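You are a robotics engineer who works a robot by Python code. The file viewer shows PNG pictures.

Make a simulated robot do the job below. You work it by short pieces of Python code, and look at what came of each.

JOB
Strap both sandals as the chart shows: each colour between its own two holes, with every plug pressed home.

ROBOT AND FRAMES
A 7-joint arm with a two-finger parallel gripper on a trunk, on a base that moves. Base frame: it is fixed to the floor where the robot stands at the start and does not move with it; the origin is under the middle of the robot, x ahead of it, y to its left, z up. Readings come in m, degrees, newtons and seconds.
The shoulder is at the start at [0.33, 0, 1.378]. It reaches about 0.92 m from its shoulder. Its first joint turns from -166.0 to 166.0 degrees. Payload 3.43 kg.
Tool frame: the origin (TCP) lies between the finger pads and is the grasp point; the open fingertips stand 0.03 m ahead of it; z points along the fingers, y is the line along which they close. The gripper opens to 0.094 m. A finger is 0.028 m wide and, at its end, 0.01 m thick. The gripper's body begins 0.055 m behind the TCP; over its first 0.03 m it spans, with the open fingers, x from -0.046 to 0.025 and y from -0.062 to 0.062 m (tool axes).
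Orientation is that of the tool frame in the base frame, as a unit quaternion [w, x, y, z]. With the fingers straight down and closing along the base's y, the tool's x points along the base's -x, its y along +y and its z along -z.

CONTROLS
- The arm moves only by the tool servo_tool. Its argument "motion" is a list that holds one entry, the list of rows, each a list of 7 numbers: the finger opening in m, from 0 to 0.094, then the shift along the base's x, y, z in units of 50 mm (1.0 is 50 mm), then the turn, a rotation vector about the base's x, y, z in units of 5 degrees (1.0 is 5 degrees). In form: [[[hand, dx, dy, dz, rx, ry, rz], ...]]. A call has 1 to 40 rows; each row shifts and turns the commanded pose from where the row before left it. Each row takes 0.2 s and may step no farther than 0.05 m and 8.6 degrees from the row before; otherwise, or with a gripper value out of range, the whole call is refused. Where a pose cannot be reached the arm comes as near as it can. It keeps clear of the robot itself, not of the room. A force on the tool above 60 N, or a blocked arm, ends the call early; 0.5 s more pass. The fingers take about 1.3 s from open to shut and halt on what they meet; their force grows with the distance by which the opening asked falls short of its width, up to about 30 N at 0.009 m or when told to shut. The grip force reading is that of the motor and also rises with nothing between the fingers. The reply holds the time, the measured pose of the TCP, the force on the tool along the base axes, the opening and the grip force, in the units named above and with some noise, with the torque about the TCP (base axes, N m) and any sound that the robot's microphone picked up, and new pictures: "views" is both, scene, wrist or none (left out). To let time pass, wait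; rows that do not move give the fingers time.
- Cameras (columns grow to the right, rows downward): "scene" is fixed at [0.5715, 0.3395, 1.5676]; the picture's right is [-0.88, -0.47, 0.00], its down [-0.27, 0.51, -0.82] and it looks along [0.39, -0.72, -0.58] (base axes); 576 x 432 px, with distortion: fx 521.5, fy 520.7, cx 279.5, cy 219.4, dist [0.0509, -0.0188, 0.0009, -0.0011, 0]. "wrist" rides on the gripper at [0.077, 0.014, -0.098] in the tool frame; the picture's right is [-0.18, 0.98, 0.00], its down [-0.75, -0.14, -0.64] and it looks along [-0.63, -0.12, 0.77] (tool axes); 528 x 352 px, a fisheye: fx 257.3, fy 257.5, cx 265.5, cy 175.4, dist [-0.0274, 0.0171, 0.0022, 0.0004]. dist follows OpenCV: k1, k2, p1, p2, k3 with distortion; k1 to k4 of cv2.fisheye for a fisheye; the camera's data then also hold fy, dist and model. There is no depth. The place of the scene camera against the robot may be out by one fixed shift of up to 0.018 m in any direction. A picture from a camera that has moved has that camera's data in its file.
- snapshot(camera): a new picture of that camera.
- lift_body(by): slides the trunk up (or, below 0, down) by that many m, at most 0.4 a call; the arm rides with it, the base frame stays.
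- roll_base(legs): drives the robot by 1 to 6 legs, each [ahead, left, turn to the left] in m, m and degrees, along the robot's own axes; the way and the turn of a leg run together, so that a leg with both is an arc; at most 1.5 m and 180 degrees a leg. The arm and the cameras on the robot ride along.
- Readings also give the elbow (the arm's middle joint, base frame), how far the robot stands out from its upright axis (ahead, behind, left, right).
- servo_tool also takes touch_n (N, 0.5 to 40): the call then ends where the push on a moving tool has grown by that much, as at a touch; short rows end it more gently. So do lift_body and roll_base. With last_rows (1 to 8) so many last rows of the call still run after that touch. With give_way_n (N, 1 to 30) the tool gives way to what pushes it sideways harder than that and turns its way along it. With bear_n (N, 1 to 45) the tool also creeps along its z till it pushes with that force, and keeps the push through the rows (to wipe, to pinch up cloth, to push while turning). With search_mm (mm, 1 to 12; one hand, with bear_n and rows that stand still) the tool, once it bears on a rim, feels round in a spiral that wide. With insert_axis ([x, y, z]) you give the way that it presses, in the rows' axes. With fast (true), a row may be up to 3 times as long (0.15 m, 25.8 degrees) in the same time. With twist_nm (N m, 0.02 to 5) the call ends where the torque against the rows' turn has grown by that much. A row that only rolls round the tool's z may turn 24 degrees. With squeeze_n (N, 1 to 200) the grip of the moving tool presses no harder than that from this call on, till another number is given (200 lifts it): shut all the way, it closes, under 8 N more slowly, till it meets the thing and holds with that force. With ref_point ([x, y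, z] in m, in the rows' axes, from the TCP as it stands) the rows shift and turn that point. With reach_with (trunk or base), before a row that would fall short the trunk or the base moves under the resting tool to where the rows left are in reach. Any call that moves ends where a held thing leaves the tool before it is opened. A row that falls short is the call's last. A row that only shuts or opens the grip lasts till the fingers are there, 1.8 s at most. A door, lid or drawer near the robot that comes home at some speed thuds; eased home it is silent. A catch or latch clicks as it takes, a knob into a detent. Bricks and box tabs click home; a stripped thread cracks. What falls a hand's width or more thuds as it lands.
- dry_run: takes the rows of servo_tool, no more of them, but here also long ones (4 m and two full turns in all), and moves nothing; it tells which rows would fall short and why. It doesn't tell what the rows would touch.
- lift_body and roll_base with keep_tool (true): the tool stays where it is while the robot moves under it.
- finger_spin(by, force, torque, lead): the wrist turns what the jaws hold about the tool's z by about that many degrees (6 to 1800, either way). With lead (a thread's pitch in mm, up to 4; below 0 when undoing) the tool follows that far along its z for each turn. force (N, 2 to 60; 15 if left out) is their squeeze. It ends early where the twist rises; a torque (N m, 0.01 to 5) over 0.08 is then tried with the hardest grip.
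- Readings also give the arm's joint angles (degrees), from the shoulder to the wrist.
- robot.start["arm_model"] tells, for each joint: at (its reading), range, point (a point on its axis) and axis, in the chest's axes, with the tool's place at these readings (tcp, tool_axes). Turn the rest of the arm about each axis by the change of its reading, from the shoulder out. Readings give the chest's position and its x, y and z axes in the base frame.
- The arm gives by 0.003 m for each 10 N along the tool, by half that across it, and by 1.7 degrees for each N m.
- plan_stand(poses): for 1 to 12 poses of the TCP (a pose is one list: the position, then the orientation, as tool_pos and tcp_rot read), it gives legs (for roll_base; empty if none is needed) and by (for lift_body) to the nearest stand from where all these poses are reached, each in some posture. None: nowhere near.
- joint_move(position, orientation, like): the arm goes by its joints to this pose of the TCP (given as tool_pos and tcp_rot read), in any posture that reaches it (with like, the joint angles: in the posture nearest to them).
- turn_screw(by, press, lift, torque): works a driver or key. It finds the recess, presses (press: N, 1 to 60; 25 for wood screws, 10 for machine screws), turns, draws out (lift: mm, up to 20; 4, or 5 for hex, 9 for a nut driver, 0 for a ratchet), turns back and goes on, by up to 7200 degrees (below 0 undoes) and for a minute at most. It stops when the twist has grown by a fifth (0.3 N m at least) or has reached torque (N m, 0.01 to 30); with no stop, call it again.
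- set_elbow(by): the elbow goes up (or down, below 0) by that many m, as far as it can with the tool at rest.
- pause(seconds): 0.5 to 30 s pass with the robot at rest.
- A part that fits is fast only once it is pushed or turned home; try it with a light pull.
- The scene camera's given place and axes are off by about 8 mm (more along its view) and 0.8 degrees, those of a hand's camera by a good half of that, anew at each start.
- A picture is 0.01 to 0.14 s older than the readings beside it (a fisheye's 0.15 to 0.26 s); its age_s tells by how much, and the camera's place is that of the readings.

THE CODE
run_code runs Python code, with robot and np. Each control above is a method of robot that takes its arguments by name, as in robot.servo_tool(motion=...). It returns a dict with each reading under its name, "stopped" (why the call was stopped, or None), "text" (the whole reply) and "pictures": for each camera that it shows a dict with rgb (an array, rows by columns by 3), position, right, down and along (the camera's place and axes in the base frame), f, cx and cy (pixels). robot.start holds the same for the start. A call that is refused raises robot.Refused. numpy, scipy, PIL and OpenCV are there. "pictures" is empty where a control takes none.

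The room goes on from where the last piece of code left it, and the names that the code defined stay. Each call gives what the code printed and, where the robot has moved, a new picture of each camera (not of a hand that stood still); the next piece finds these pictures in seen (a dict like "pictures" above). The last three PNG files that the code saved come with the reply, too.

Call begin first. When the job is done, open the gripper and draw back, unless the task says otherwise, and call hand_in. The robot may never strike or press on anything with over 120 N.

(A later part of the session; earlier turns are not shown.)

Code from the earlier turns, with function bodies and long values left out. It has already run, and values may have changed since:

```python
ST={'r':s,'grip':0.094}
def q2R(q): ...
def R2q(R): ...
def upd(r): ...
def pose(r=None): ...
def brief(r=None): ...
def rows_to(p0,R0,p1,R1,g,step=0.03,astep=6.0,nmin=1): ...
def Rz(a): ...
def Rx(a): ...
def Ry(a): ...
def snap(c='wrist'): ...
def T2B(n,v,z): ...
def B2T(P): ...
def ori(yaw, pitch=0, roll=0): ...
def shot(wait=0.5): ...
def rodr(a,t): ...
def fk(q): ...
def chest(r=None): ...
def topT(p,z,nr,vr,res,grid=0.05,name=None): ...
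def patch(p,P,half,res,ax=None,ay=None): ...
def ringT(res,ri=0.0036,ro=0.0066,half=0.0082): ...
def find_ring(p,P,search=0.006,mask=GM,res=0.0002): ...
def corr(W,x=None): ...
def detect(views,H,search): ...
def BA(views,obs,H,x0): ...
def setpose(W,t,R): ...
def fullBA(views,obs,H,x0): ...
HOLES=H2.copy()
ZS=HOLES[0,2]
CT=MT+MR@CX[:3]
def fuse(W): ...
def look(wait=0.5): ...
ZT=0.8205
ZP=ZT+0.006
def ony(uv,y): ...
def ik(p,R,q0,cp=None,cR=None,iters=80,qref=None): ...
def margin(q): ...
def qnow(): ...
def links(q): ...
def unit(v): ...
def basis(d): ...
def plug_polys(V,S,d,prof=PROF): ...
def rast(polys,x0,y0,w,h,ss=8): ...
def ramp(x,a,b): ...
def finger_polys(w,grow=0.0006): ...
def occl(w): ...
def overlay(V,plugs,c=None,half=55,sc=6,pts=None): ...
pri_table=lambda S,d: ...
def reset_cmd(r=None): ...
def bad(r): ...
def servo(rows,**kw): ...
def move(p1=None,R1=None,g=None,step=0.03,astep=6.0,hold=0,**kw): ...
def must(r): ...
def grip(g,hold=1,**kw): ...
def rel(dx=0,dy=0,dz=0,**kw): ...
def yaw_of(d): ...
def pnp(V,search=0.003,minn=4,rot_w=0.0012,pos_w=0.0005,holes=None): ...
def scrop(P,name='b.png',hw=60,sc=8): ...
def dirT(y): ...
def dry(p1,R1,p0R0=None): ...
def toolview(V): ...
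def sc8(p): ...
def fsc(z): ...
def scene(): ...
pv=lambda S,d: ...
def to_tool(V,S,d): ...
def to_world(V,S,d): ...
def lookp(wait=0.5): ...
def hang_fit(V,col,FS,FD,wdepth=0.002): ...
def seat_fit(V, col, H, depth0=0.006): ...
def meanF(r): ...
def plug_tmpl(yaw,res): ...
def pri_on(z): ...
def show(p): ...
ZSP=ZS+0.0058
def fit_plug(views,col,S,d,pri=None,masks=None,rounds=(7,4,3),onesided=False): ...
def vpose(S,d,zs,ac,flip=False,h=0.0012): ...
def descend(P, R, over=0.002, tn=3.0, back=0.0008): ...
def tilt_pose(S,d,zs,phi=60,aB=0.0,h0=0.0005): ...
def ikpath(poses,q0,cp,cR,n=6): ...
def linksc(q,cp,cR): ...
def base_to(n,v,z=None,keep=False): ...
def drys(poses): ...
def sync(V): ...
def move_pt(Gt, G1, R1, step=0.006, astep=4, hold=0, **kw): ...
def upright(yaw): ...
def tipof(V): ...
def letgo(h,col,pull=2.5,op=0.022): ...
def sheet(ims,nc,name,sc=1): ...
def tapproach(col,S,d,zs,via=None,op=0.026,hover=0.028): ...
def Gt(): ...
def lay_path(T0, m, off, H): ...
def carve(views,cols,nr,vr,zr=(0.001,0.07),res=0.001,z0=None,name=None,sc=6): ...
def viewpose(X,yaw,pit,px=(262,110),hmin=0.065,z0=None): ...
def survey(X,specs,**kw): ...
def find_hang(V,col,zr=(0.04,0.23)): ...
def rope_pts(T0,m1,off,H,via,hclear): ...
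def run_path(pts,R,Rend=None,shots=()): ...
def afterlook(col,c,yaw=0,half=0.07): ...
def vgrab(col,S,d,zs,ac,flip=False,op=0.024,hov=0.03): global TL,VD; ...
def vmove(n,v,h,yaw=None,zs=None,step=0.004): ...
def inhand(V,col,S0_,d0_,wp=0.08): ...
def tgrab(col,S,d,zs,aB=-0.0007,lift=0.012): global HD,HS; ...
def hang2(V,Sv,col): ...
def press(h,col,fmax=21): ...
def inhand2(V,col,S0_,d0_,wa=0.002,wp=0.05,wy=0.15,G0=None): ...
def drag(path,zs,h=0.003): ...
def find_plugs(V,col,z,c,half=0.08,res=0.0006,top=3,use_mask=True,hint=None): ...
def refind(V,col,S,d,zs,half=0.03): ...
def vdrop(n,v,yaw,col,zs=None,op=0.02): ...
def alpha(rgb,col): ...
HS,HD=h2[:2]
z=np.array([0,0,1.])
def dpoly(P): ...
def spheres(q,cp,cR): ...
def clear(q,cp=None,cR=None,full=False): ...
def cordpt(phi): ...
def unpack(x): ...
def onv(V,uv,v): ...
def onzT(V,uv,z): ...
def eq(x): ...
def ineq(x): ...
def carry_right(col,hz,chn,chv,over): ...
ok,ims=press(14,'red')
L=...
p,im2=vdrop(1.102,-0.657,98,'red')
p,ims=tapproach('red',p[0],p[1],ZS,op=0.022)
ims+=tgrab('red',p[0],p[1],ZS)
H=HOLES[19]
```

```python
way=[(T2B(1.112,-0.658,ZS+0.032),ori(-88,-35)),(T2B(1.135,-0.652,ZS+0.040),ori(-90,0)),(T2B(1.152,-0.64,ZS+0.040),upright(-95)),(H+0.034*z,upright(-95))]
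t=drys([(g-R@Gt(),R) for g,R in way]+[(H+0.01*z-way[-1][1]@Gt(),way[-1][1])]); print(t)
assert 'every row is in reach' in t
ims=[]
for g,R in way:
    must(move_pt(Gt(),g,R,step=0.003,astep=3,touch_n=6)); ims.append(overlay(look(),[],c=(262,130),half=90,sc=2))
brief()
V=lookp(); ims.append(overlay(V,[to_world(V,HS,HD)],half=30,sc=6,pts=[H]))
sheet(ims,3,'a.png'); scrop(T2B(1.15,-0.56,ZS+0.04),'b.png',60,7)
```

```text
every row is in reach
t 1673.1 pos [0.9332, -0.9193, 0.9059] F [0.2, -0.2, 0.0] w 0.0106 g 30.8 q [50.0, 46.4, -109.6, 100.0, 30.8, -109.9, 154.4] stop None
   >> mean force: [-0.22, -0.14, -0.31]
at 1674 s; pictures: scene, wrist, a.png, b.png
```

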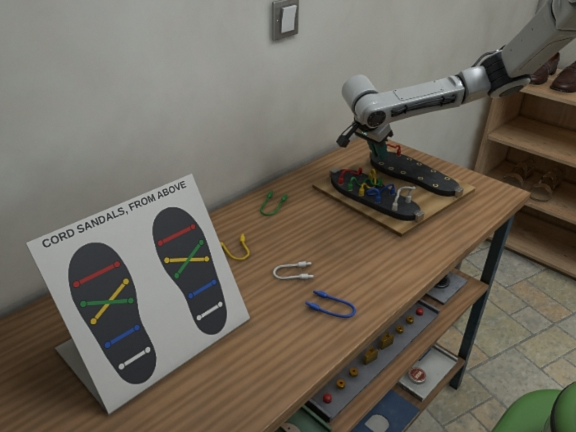

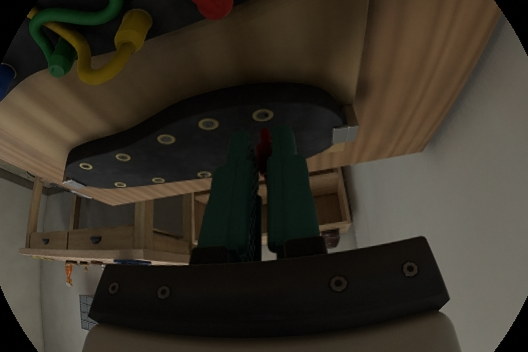

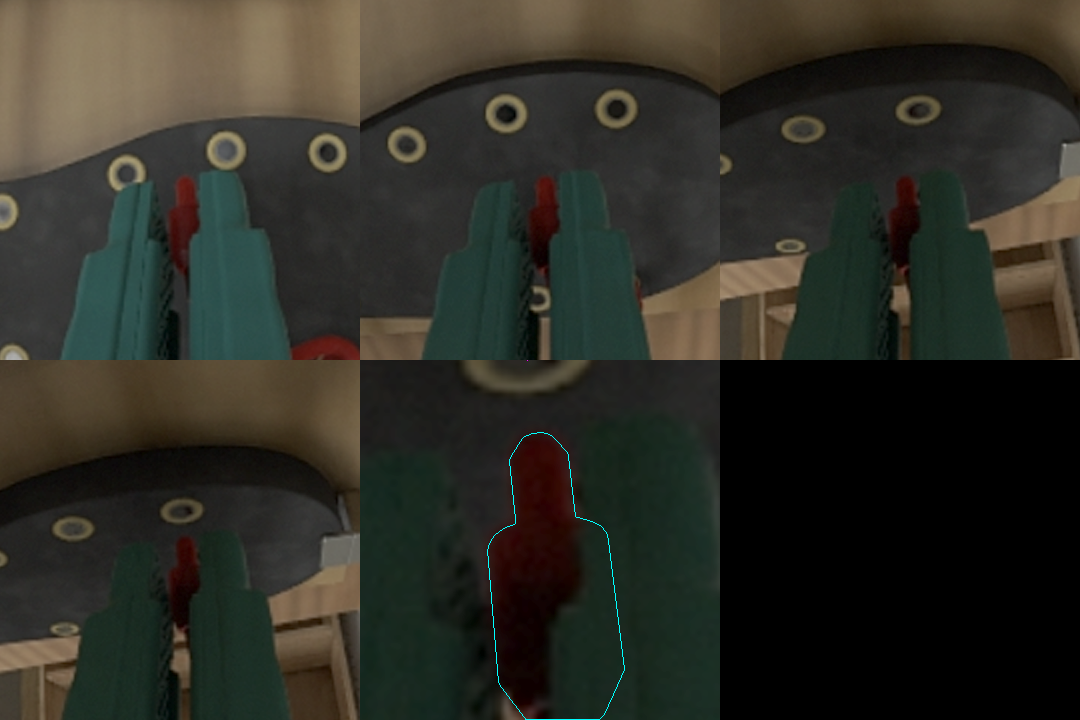

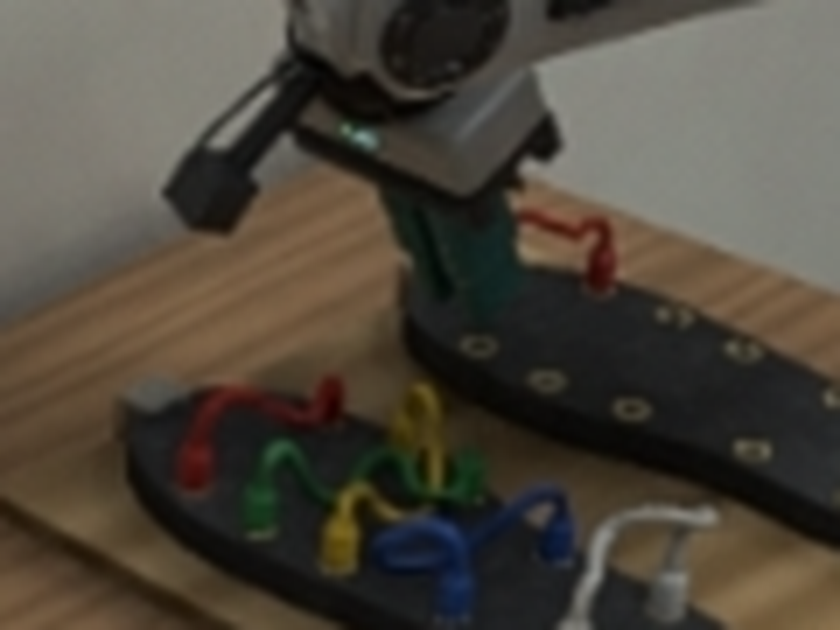

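```python
ok,ims=press(19,'red'); brief()
if ok: ims+=letgo(19,'red')
sheet(ims,3,'a.png')
```

```text
aligned [-0.4587 -0.3924  0.2718] rings 4 axis [-0.0001  0.0032 -1.    ]
depth,Fz,Flat [(-1.0, -0.1, 0.2), (0.5, -0.1, 0.3), (1.4, 0.4, 1.2), (2.7, 1.7, 0.9), (3.9, 4.0, 1.1), (5.4, 2.7, 1.5), (6.0, 4.8, 1.4), (6.4, 6.4, 1.5), (7.3, 9.3, 2.0), (7.7, 10.5, 1.3), (9.8, 9.0, 1.6), (11.7, 8.9, 1.6), (12.1, 12.7, 1.7), (12.3, 16.7, 2.5), (12.3, 18.9, 0.9), (12.3, 21.6, 1.4)] offset [  0.5254  -0.5045 -12.3377] w 0.0106 rim 0 ok True
t 1700.4 pos [0.9334, -0.9197, 0.8828] F [-0.9, 1.3, 21.1] w 0.0106 g 30.2 q [48.7, 45.5, -111.0, 95.6, 29.4, -106.8, 154.8] stop None
   >> mean force: [-0.33, 1.19, 21.46]
pull -5.3 rise mm -0.42
seat gap mm -0.06 [0.91]
at 1714 s; pictures: scene, wrist, a.png
```

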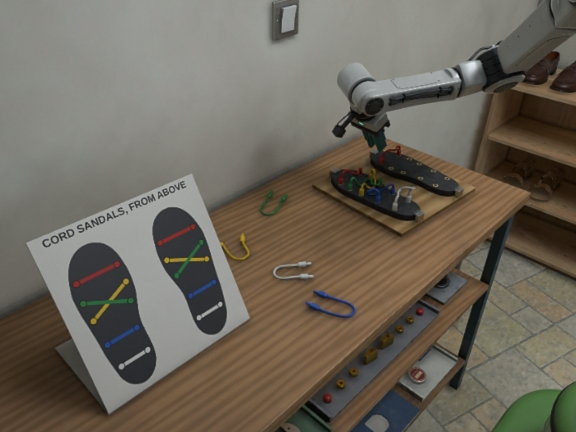

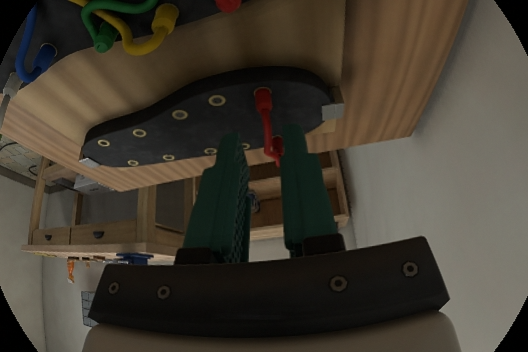

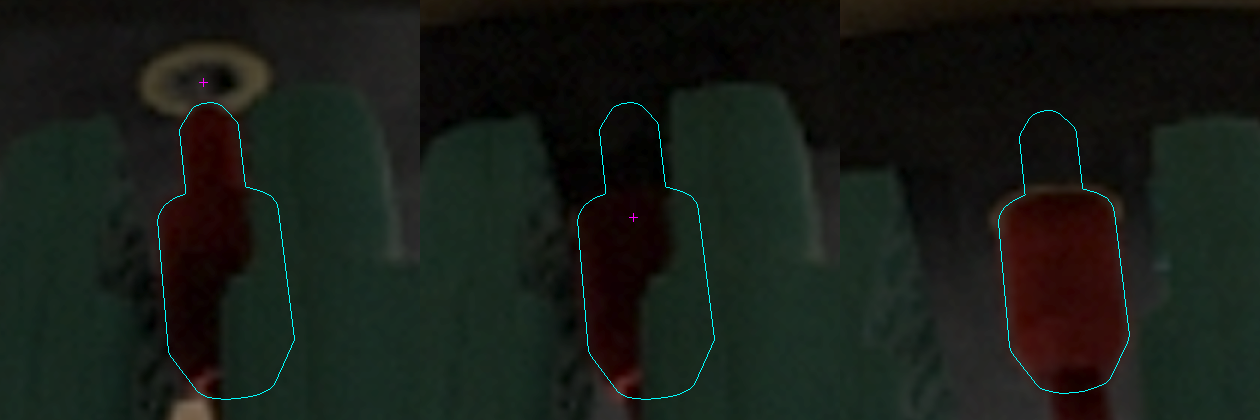

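```python
def go_home(n,v,yaw=0):
    # hand up and vertical, then drive
    g=B2T(ST['cmd'][0]); c=B2T(chest()[0])
    way=[(T2B(g[0],g[1],0.97),ST['cmd'][1]),(T2B(c[0]+0.42,c[1]+0.05,1.02),ori(yaw,0))]
    t=drys(way)
    if 'every row is in reach' not in t: way=[(T2B(c[0]+0.42,g[1],1.02),ori(yaw,0))]; print(t[:200],drys(way))
    for P,R in way: must(move(P,R,g=0.05))
    base_to(n,v,keep=False)
def table_look(col,c,yaw,half=0.08):
    P,R=viewpose(c,yaw,-5,px=(262,95),hmin=0.075,z0=ZT); must(move(P,R,g=0.07)); V=lookp(0.8); L=[]
    for q in find_plugs(V,col,ZP,c,half=half,top=2):
        f=fit_plug([V],col,q[0],q[1],pri_on(ZP),rounds=(4,3)); print(round(q[2],2),show(f)); L.append(f)
    print(clear(qnow()),np.degrees(qnow()).round(0))
    return V,L,[overlay(V,[f[:2] for f in L],half=135,sc=2)]
go_home(0.70,-0.27)
V,L,ims=table_look('yellow',T2B(1.20,-0.115,ZP),0); sheet(ims,1,'a.png')
```

```text
chest [ 0.702  -0.2647  1.4037]
0.86 ([1.2015, -0.1387, 0.8265], -44.2, -0.1, [0.9])
0.83 ([1.2253, -0.0769, 0.8265], 36.4, -0.1, [0.9])
chart 0.067 fore, wall 0.055 box [  24.   65. -105.   85.   70.  -76.   67.]
at 1723 s; pictures: scene, wrist, a.png
```

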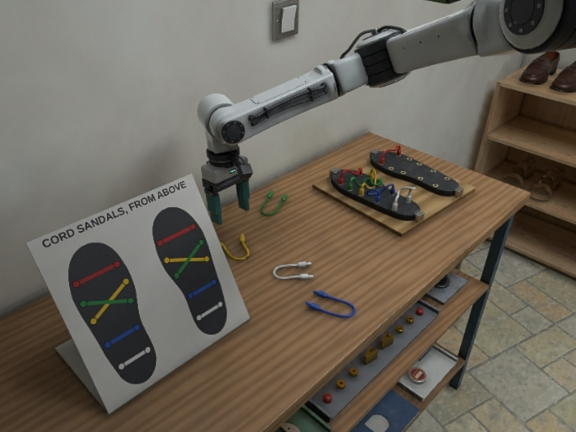

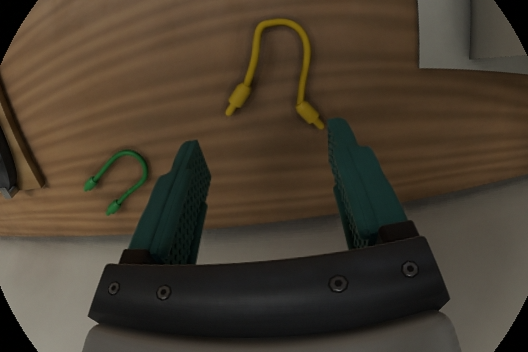

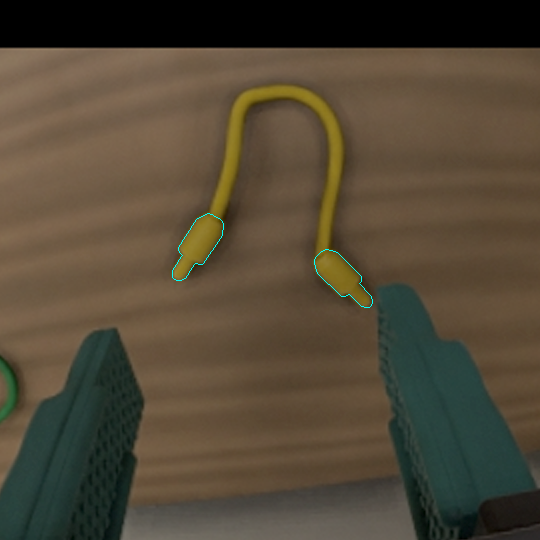

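```python
def stage(col,hang,yaws,lift_pts):
    for n,v,h,y in lift_pts: vmove(n,v,h,y,ZT,step=0.008)
    base_to(0.56,-0.33,keep=False)
    vmove(0.93,-0.30,hang+0.04,yaws[0],ZT,step=0.01); v0=-0.21-min(hang+0.02,0.19)
    vmove(0.872,v0,hang+0.03,98,ZT,step=0.01); robot.pause(seconds=2.0)
    for a,b in [(0,1.0),(0.07,0.9),(0.2,0.78),(0.38,0.56),(0.58,0.32),(0.8,0.09),(0.96,0.02)]:
        vmove(0.872-0.011*a,v0+(-0.21-v0)*a,hang*b,98,ZT,step=0.005)
    return vdrop(0.861,-0.21,98,col,ZT,op=0.022)
p=L[0]
ims=vgrab('yellow',p[0],p[1],ZT,0.003,flip=False,op=0.026)
p,im2=stage('yellow',0.14,[70],[(1.185,-0.13,0.03,-44),(1.18,-0.13,0.12,-30),(1.16,-0.15,0.18,0),(1.12,-0.22,0.18,30)])
brief(); sheet(ims+im2,3,'a.png')
```

```text
above ([1.2008, -0.138, 0.8264], -43.5, -0.4, [0.87])
width 0.0107 touch None
chest [ 0.5597 -0.3293  1.4009]
laid ([0.8595, -0.1941, 0.8264], 99.3, -0.6, [0.89])
t 1776.0 pos [0.7634, -0.4403, 0.8873] F [-0.3, 0.0, 0.0] w 0.0214 g 0.1 q [40.6, 63.0, -133.3, 121.8, 42.7, -73.9, 1.5] stop None
   >> mean force: [0.24, 0.07, 0.35]
at 1776 s; pictures: scene, wrist, a.png
```

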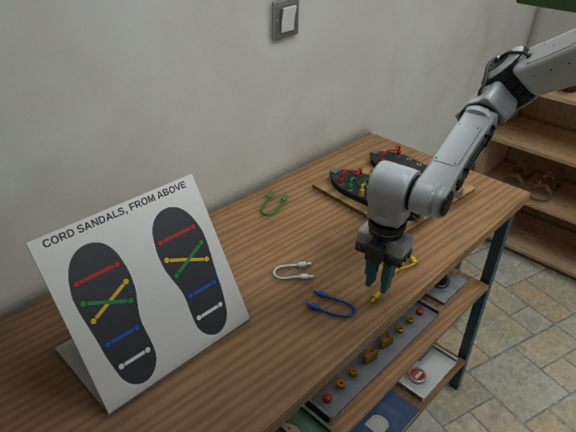

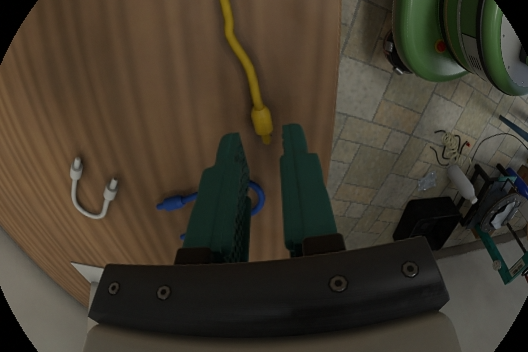

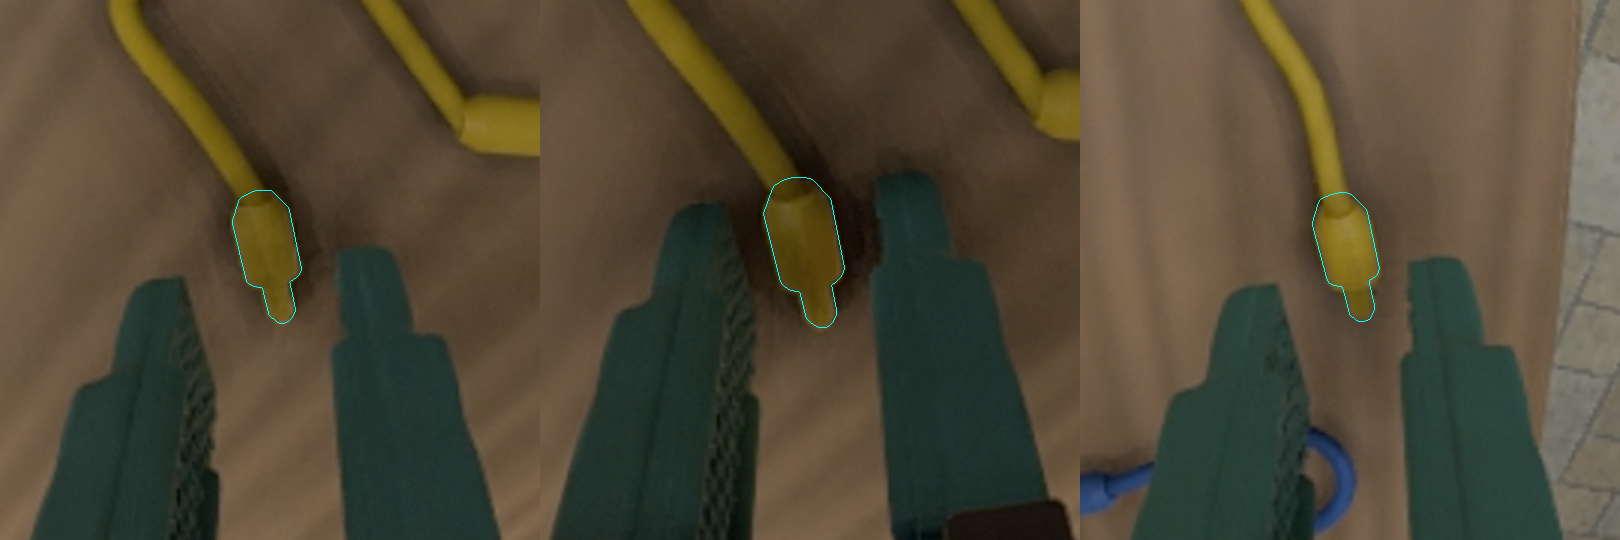

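```python
def turn_pick(col,p):
    P=T2B(0.89,-0.23,0.95); must(rel(dz=0.045,step=0.012))
    for y in (30,-40): must(move(P,ori(y)))
    base_to(0.58,-0.33,keep=True)
    p,ims=tapproach(col,p[0],p[1],ZT,via=(T2B(0.88,-0.23,0.95),ori(-65,-20)))
    return ims+tgrab(col,p[0],p[1],ZT)
ims=turn_pick('yellow',p); sheet(ims,3,'a.png')
```

```text
chest [ 0.5801 -0.3292  1.4038]
[[0.57, -0.509, 1.076], [0.872, -0.373, 1.079], [0.893, -0.401, 1.025]]
t 1790.4 pos [0.7626, -0.4697, 0.8756] F [0.4, -0.3, -0.6] w 0.0257 g 0.0 q [102.4, 29.2, -123.6, 107.0, 82.8, -76.5, 97.9] stop None
   >> joints allow a turn about the tool's z of: [70.0, -270.0]
([0.8593, -0.1932, 0.8264], 97.5, -0.2, [0.9]) 0
touch dz -9.134295108981227e-05
before grip ([0.8591, -0.1928, 0.8251], 98.0, -6.0, [0.92]) along err 0.5 side 1.0 hA 0.6
width 0.0104 [-0.4, 0.1, -0.5]
in hand [-0.0033  0.      0.0395] [0.4996 0.     0.8663] (array([-0.0036, -0.0004,  0.0403]), array([ 0.4486, -0.0303,  0.8932]), [0.81]) pitch 26.7 0.0104
at 1799 s; pictures: scene, wrist, a.png
```

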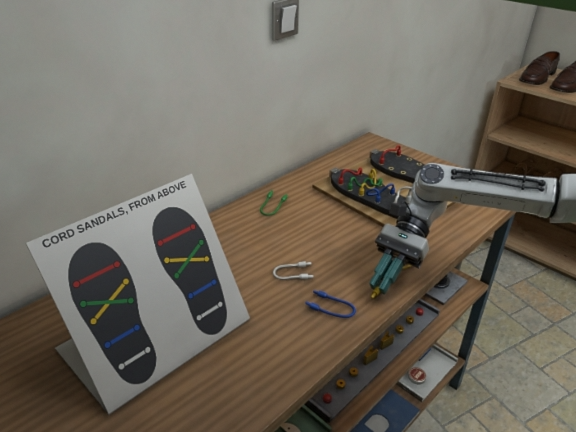

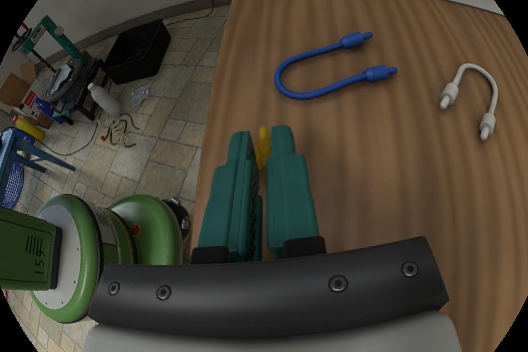

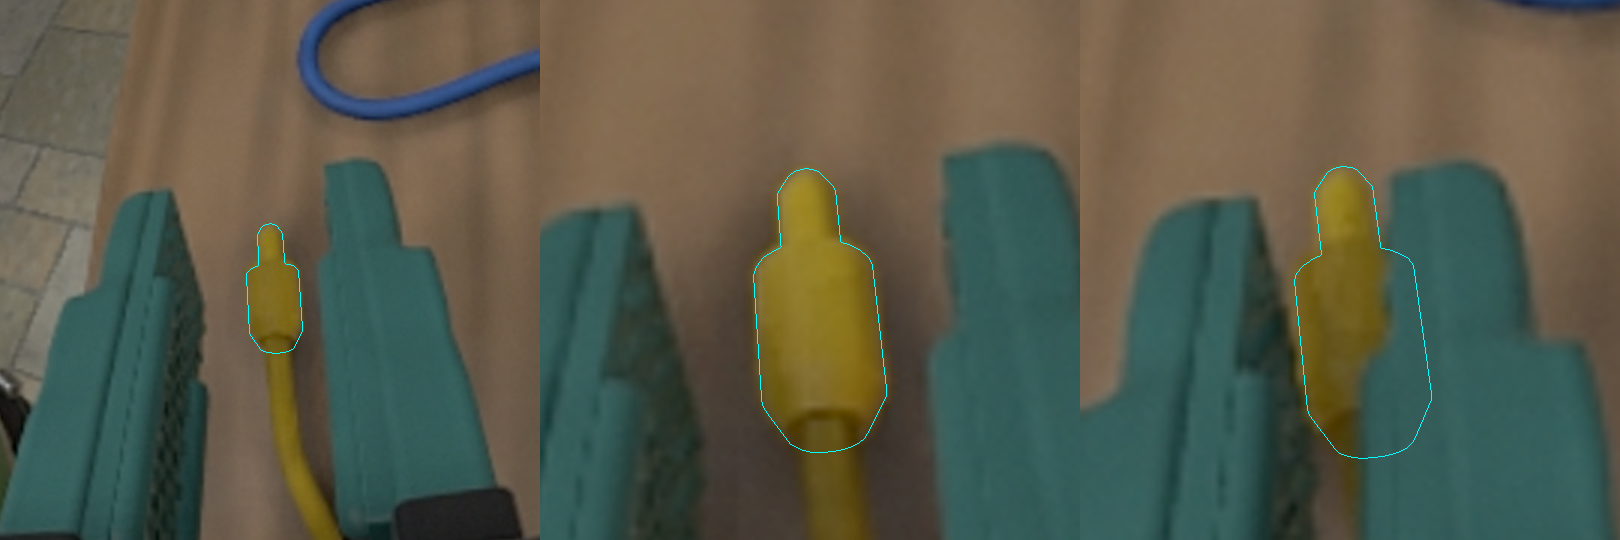

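```python
carry_right('yellow',0.21,0.68,-0.57,T2B(1.0,-0.665,ZS+0.165))
V=lookp(0.8); sync(V); print(V['npnp'])
f,off=hang2(V,scene(),'yellow'); print(B2T(off))
print(HS,HD)
for wp in (0.08,0.03):
    h=inhand(V,'yellow',HS,HD,wp); print(h,np.degrees(np.arctan2(h[1][0],h[1][2])))
sheet([overlay(V,[f[:2]],half=90,sc=3),overlay(toolview(V),[(HS,HD)],half=45,sc=6)],2,'a.png'); scrop(f[0]+[0,0,0.04],'b.png',50,8)
```

```text
every row is in reach
chest [ 0.6801 -0.573   1.403 ]
t 1816.5 pos [0.7513, -0.947, 1.0396] F [0.3, 0.3, -0.5] w 0.0099 g 30.5 q [80.5, 100.6, -129.8, 132.9, 95.3, -30.1, -44.5] stop None
   >> mean force: [0.05, 0.01, -0.15] | joints allow a turn about the tool's z of: [260.0, -120.0]
[[0.77, -0.93, 1.45], [0.95, -0.74, 1.24], [0.98, -0.79, 1.22]]
6
scene score [0.572 0.003]
[ 0.0068  0.0158 -0.1316]
[-0.0033 -0.0004  0.0399] [ 0.491  -0.0253  0.8708]
(array([-0.0038, -0.0003,  0.0409]), array([ 0.4136, -0.0235,  0.9102]), [0.73]) 24.438044727825297
(array([-0.0034, -0.0002,  0.0404]), array([ 0.4632, -0.0176,  0.8861]), [0.72]) 27.599227694724807
at 1820 s; pictures: scene, wrist, a.png, b.png
```

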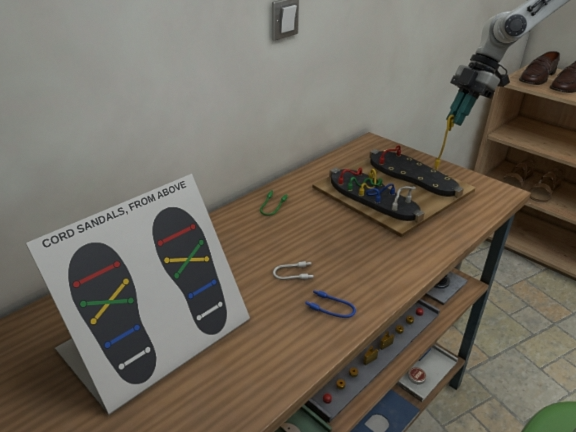

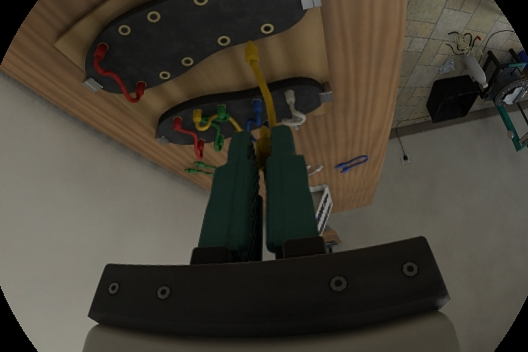

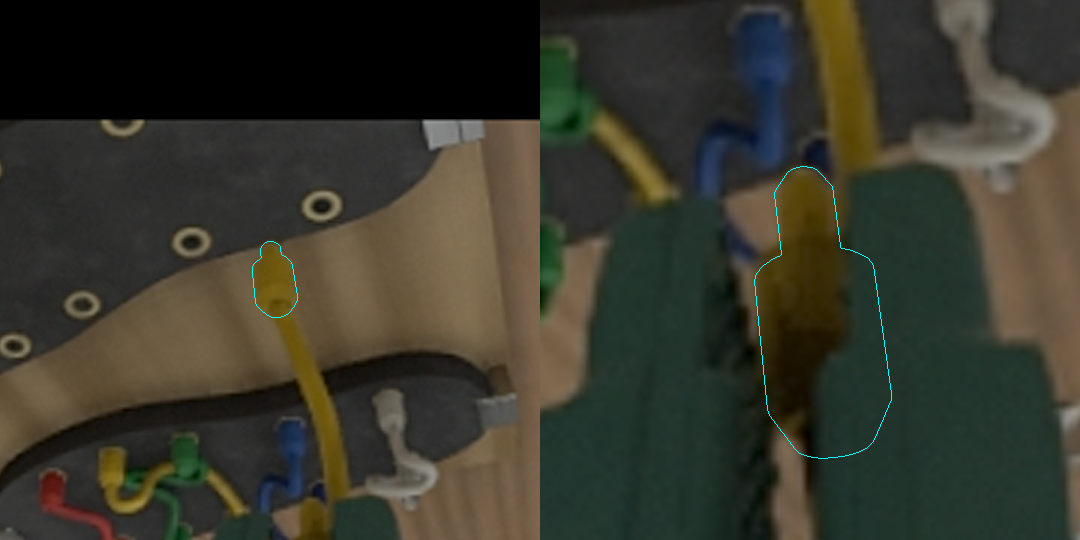

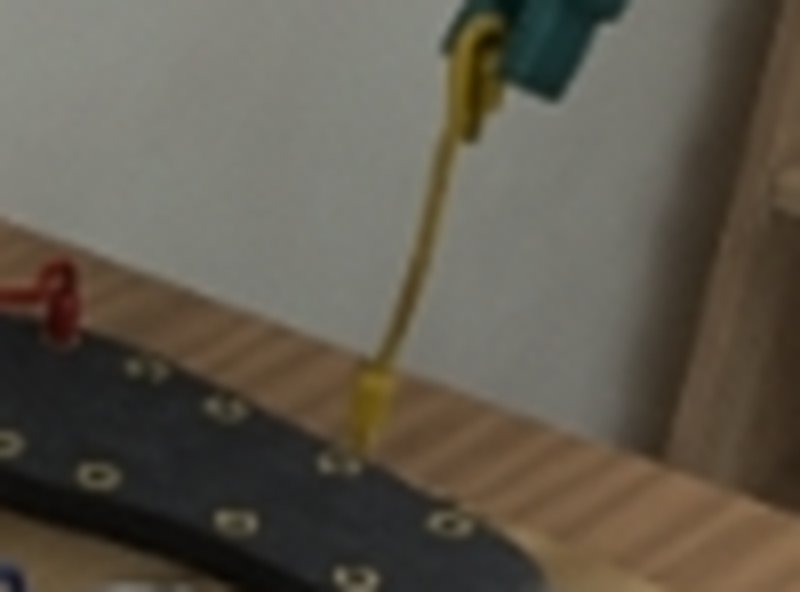

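```python
h=inhand(V,'yellow',HS,HD,0.05); HS,HD=h[:2]; print(HS,HD)
H=HOLES[12]; R=upright(100); Re=upright(88)
must(move_pt(Gt(),T2B(0.99,-0.668,ZS+0.16),R,step=0.005,astep=3))
off2=Rz(20)@off
m1=dirT(-32)
pts=rope_pts(T2B(0.990,-0.648,ZS),m1,off2,H,[T2B(1.06,-0.70,ZS+0.068)],0.046)
print([B2T(x-[0,0,ZS]).round(3).tolist() for x in pts])
t=drys([(g-R@Gt(),R) for g in pts]+[(H+[0,0,0.01]-Re@Gt(),Re)]); print(t)
ims=run_path(pts,R,Re,shots=(3,5,7)); brief()
V=lookp(); h=inhand(V,'yellow',HS,HD,0.08); print(h,np.degrees(np.arctan2(h[1][0],h[1][2])))
ims.append(overlay(toolview(V),[h[:2]],half=40,sc=5))
sheet(ims,4,'a.png'); scrop(H,'b.png',50,8)
```

```text
[-0.0036 -0.0002  0.0406] [ 0.4412 -0.0218  0.8972]
[[0.984, -0.662, 0.152], [0.984, -0.662, 0.138], [0.991, -0.666, 0.131], [1.001, -0.673, 0.127], [1.011, -0.679, 0.118], [1.02, -0.684, 0.104], [1.033, -0.693, 0.09], [1.06, -0.7, 0.068], [1.084, -0.702, 0.046], [1.084, -0.702, 0.036]]
every row is in reach
t 1842.8 pos [0.8251, -1.008, 0.911] F [0.7, 0.0, -0.8] w 0.0099 g 29.6 q [67.3, 80.3, -129.8, 97.5, 104.3, -39.8, -70.7] stop None
   >> joints allow a turn about the tool's z of: [260.0, -100.0]
(array([-0.0039, -0.0003,  0.0416]), array([ 0.3834, -0.0247,  0.9233]), [0.75]) 22.54959655250595
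at 1843 s; pictures: scene, wrist, a.png, b.png
```

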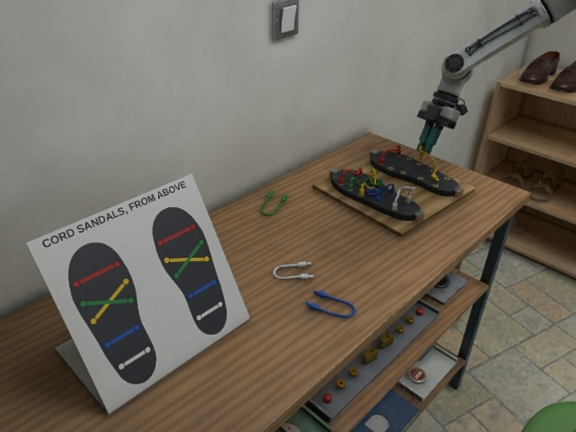

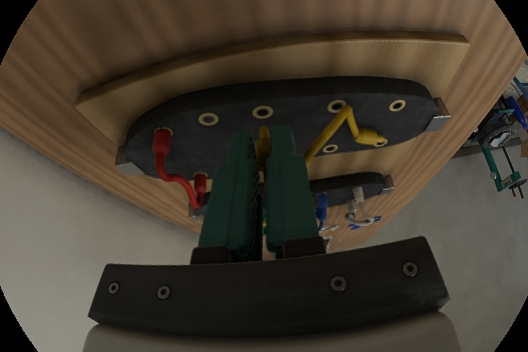

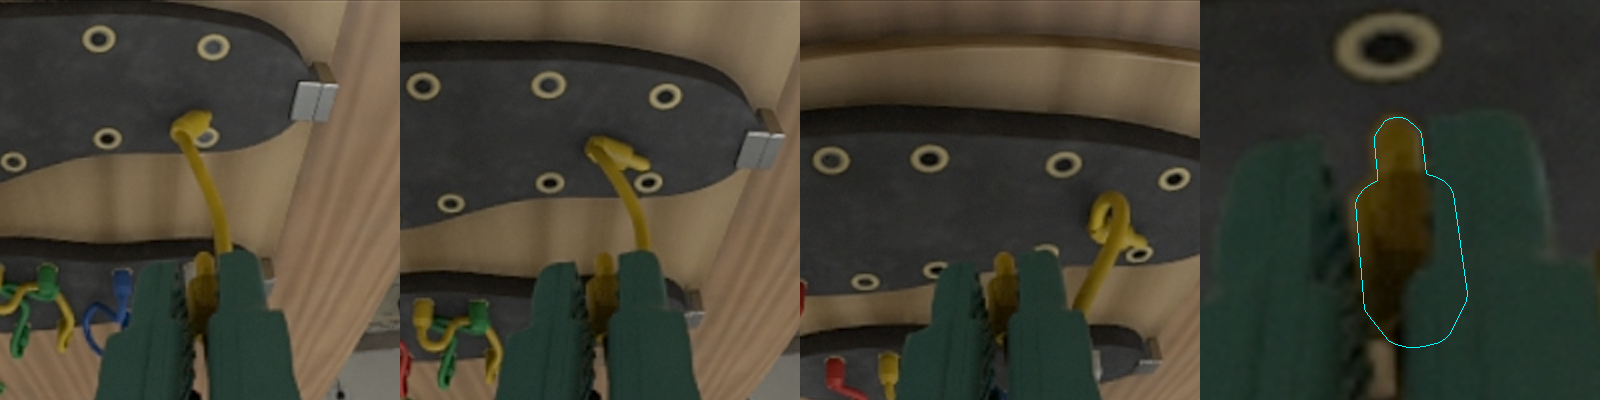

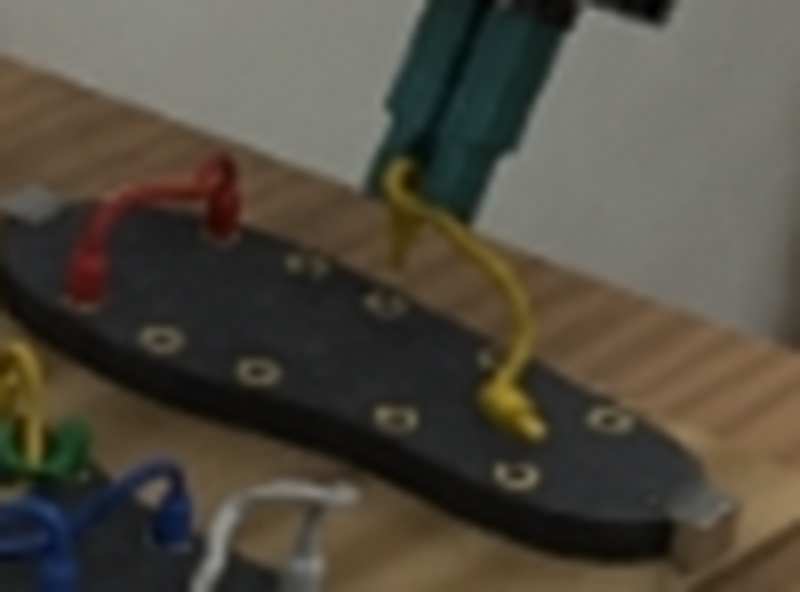

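```python
ok,ims=press(12,'yellow')
if ok:
    ims+=letgo(12,'yellow')
    must(rel(dz=0.03,step=0.01))
    V,L,im2=afterlook('yellow',T2B(1.02,-0.66,ZSP),yaw=20); sheet(im2,2,'b.png')
sheet(ims,3,'a.png')
```

```text
aligned [-0.0132  0.3108 -1.6245] rings 3 axis [ 0.0017  0.005  -1.    ]
depth,Fz,Flat [(-1.0, -0.1, 0.3), (0.4, -0.2, 0.1), (1.7, 0.1, 0.4), (2.9, 0.6, 0.4), (3.8, 2.0, 0.8), (4.7, 3.7, 0.6), (6.9, 4.6, 0.7), (6.9, 8.0, 0.9), (7.5, 9.5, 2.1), (7.9, 11.2, 2.6), (8.5, 13.5, 2.9), (9.0, 15.6, 2.0), (9.4, 17.7, 1.7), (11.9, 15.5, 1.5), (12.3, 18.0, 1.6), (12.4, 18.9, 1.9), (13.0, 23.4, 3.6)] offset [  0.3134   2.0018 -12.9513] w 0.0102 rim 0 ok True
pull -5.3 rise mm -0.07
seat gap mm -0.69 [0.92]
0.84 ([1.0033, -0.6539, 0.8586], 150.5, 0.1, [0.87])
0.68 ([1.0154, -0.6745, 0.8585], -89.2, 0.5, [0.74])
at 1891 s; pictures: scene, wrist, b.png, a.png
```

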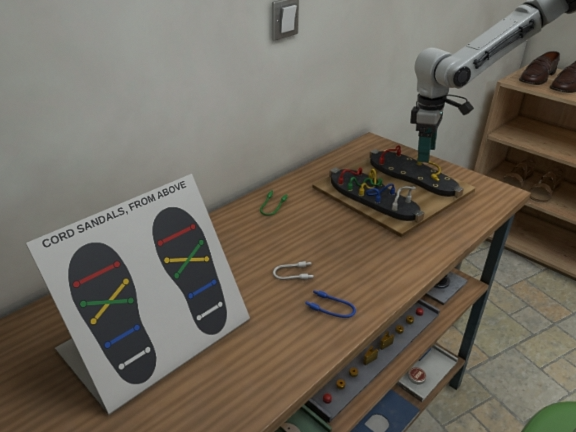

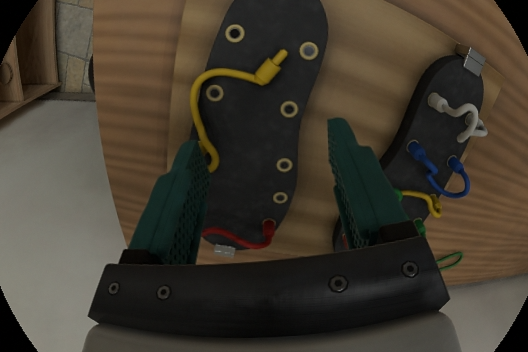

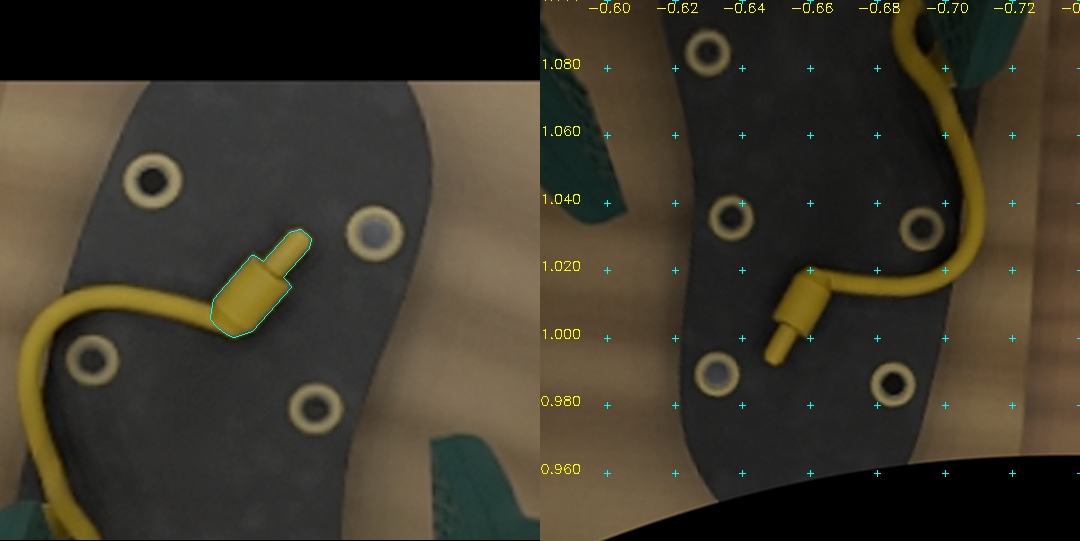

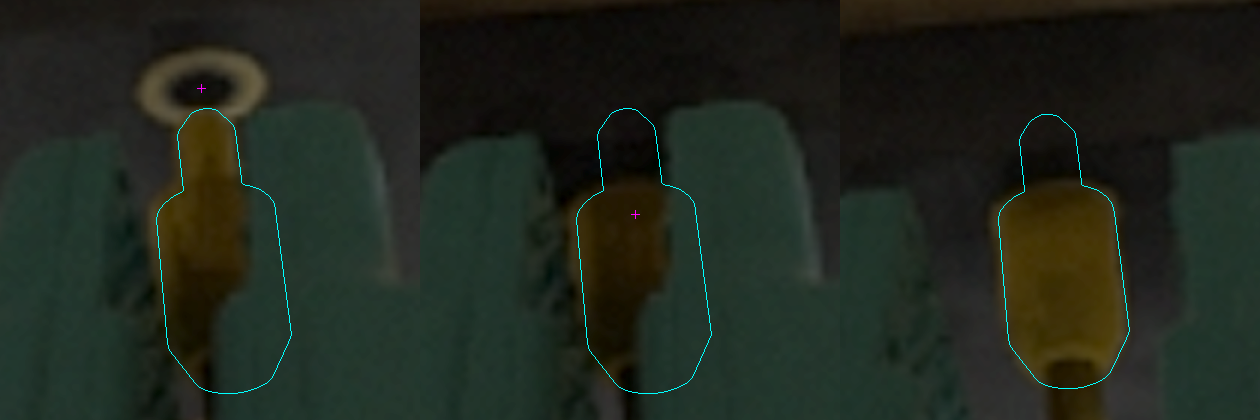

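```python
p=L[0]
ims=vgrab('yellow',p[0],p[1],ZS,-0.004,flip=True,op=0.024)
for n,v,y in [(1.018,-0.662,150),(1.016,-0.66,120),(1.015,-0.656,95)]: vmove(n,v,0.005,y)
p,im2=vdrop(1.014,-0.653,93,'yellow')
sheet(ims+im2,3,'a.png'); scrop(p[0],'b.png',50,8); brief()
```

```text
above ([1.0031, -0.654, 0.8586], 149.7, 0.4, [0.85])
width 0.011 touch None
laid ([1.0131, -0.6342, 0.8586], 92.4, 0.2, [0.86])
t 1910.4 pos [0.7846, -0.8993, 0.9211] F [-0.1, 0.0, -0.8] w 0.0196 g 0.1 q [83.1, 50.2, -123.3, 124.1, 39.8, -90.5, 139.8] stop None
   >> mean force: [0.17, 0.1, 0.05]
at 1910 s; pictures: scene, wrist, a.png, b.png
```

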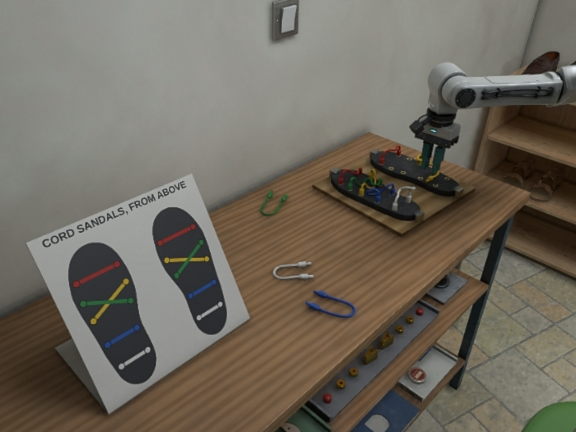

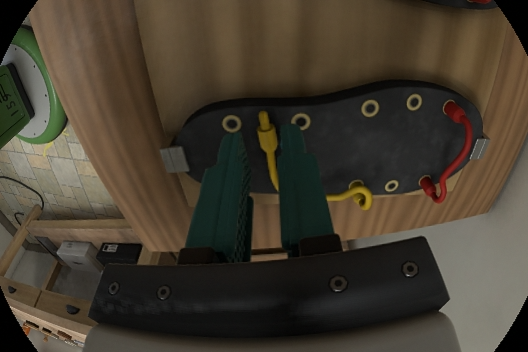

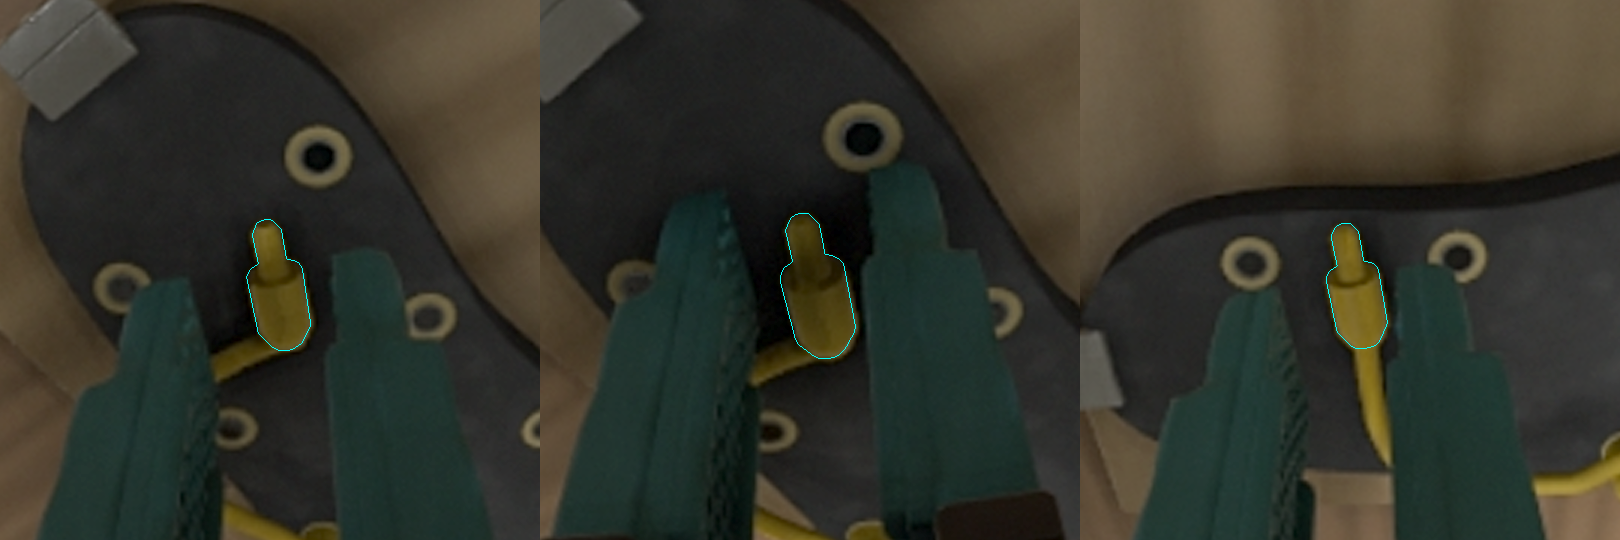

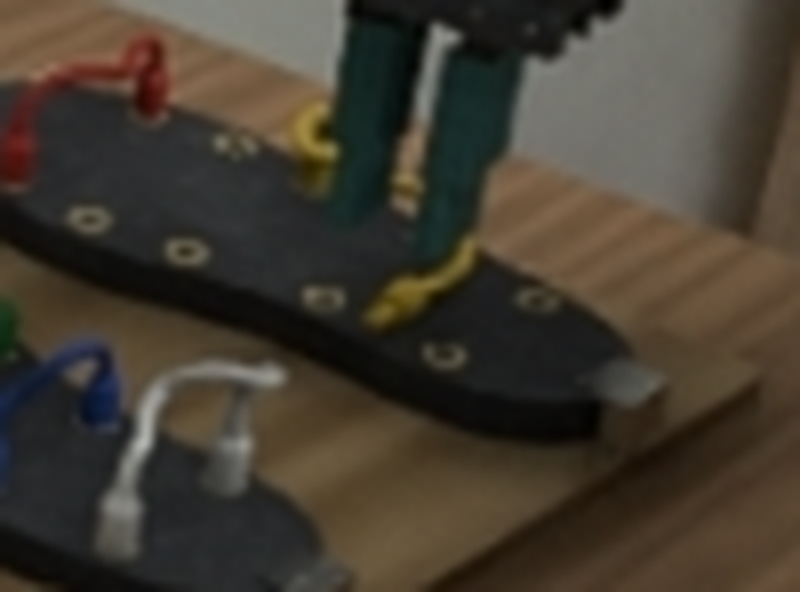

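```python
must(rel(dz=0.04,step=0.01))
p,ims=tapproach('yellow',p[0],p[1],ZS,op=0.024)
ims+=tgrab('yellow',p[0],p[1],ZS,aB=-0.0012)
sheet(ims,3,'a.png')
H=HOLES[18]
way=[(T2B(1.03,-0.66,ZS+0.04),ori(-88,-35)),(T2B(1.07,-0.65,ZS+0.05),ori(-88,0)),(T2B(1.11,-0.635,ZS+0.05),upright(-88)),(H+0.036*z,upright(-88))]
t=drys([(g-R@Gt(),R) for g,R in way]+[(H+0.01*z-way[-1][1]@Gt(),way[-1][1])]); print(t)
```

```text
[[0.686, -0.828, 1.132], [1.016, -0.812, 1.111], [1.021, -0.844, 1.055]]
t 1916.7 pos [0.7754, -0.9336, 0.9068] F [0.3, 0.1, 0.1] w 0.0237 g 0.0 q [94.6, 41.2, -100.2, 92.5, 101.0, -85.6, 87.2] stop None
   >> joints allow a turn about the tool's z of: [120.0, -260.0]
([1.0134, -0.6346, 0.8586], 92.9, -0.2, [0.85]) 2
touch dz -0.0009319368544202788
before grip ([1.0131, -0.6346, 0.8585], 92.9, -0.9, [0.85]) along err -0.9 side 0.0 hA 0.3
before grip ([1.0132, -0.6343, 0.8585], 93.3, -0.6, [0.85]) along err 0.8 side 0.1 hA 0.2
width 0.0104 [-0.8, -0.8, -0.2]
in hand [-0.002   0.      0.0386] [0.5027 0.     0.8645] (array([-0.0026, -0.0001,  0.0389]), array([ 0.4574, -0.0099,  0.8892]), [0.67]) pitch 27.2 0.0104
every row is in reach
at 1926 s; pictures: scene, wrist, a.png
```

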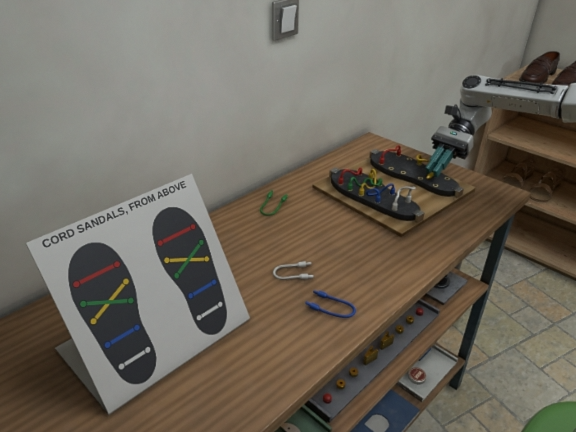

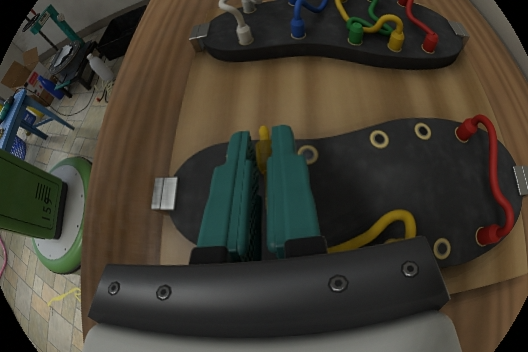

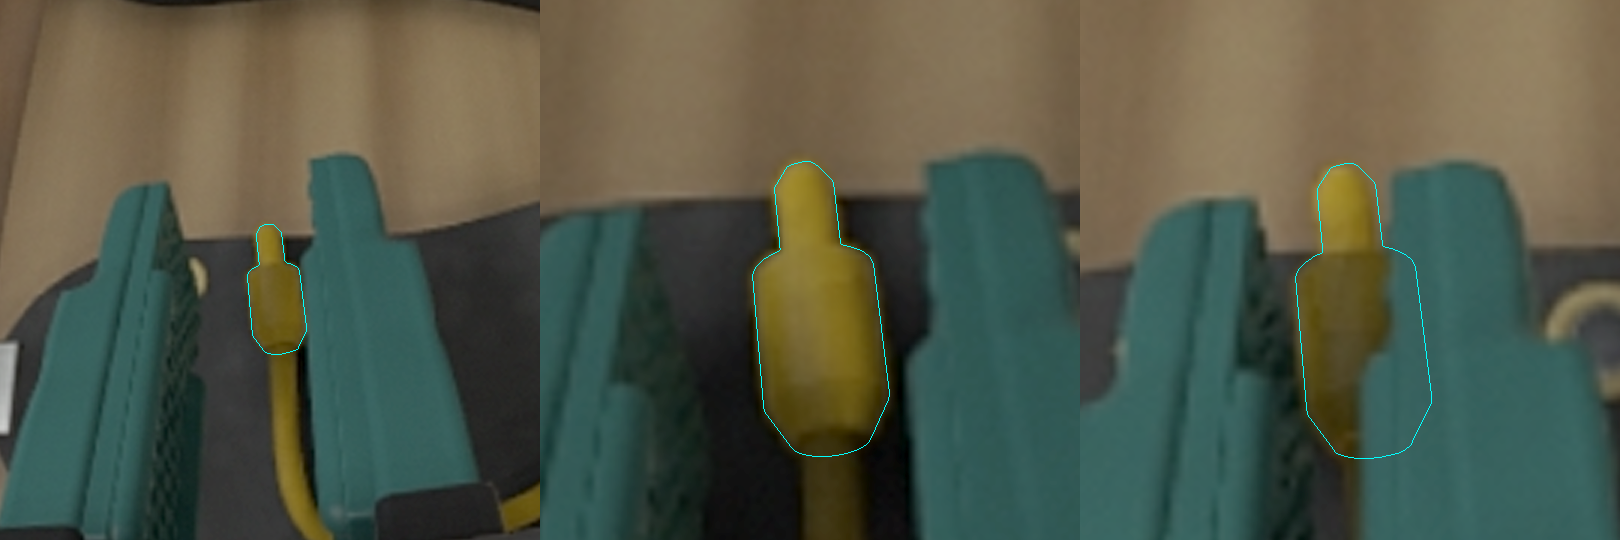

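```python
def fly(way,H):
    ims=[]
    for g,R in way:
        must(move_pt(Gt(),g,R,step=0.004,astep=3,touch_n=6)); ims.append(overlay(look(),[],c=(262,130),half=90,sc=2))
    brief()
    V=lookp(); ims.append(overlay(V,[to_world(V,HS,HD)],half=30,sc=6,pts=[H]))
    sheet(ims,3,'a.png'); scrop(H+T2B(0,0.02,0.03),'b.png',60,7)
fly(way,H)
```

```text
t 1937.4 pos [0.8975, -0.9059, 0.9081] F [0.6, -0.4, -0.1] w 0.0104 g 29.9 q [46.4, 51.1, -112.0, 98.5, 33.4, -105.0, 152.0] stop None
   >> mean force: [0.24, -0.27, -0.16]
at 1938 s; pictures: scene, wrist, a.png, b.png
```

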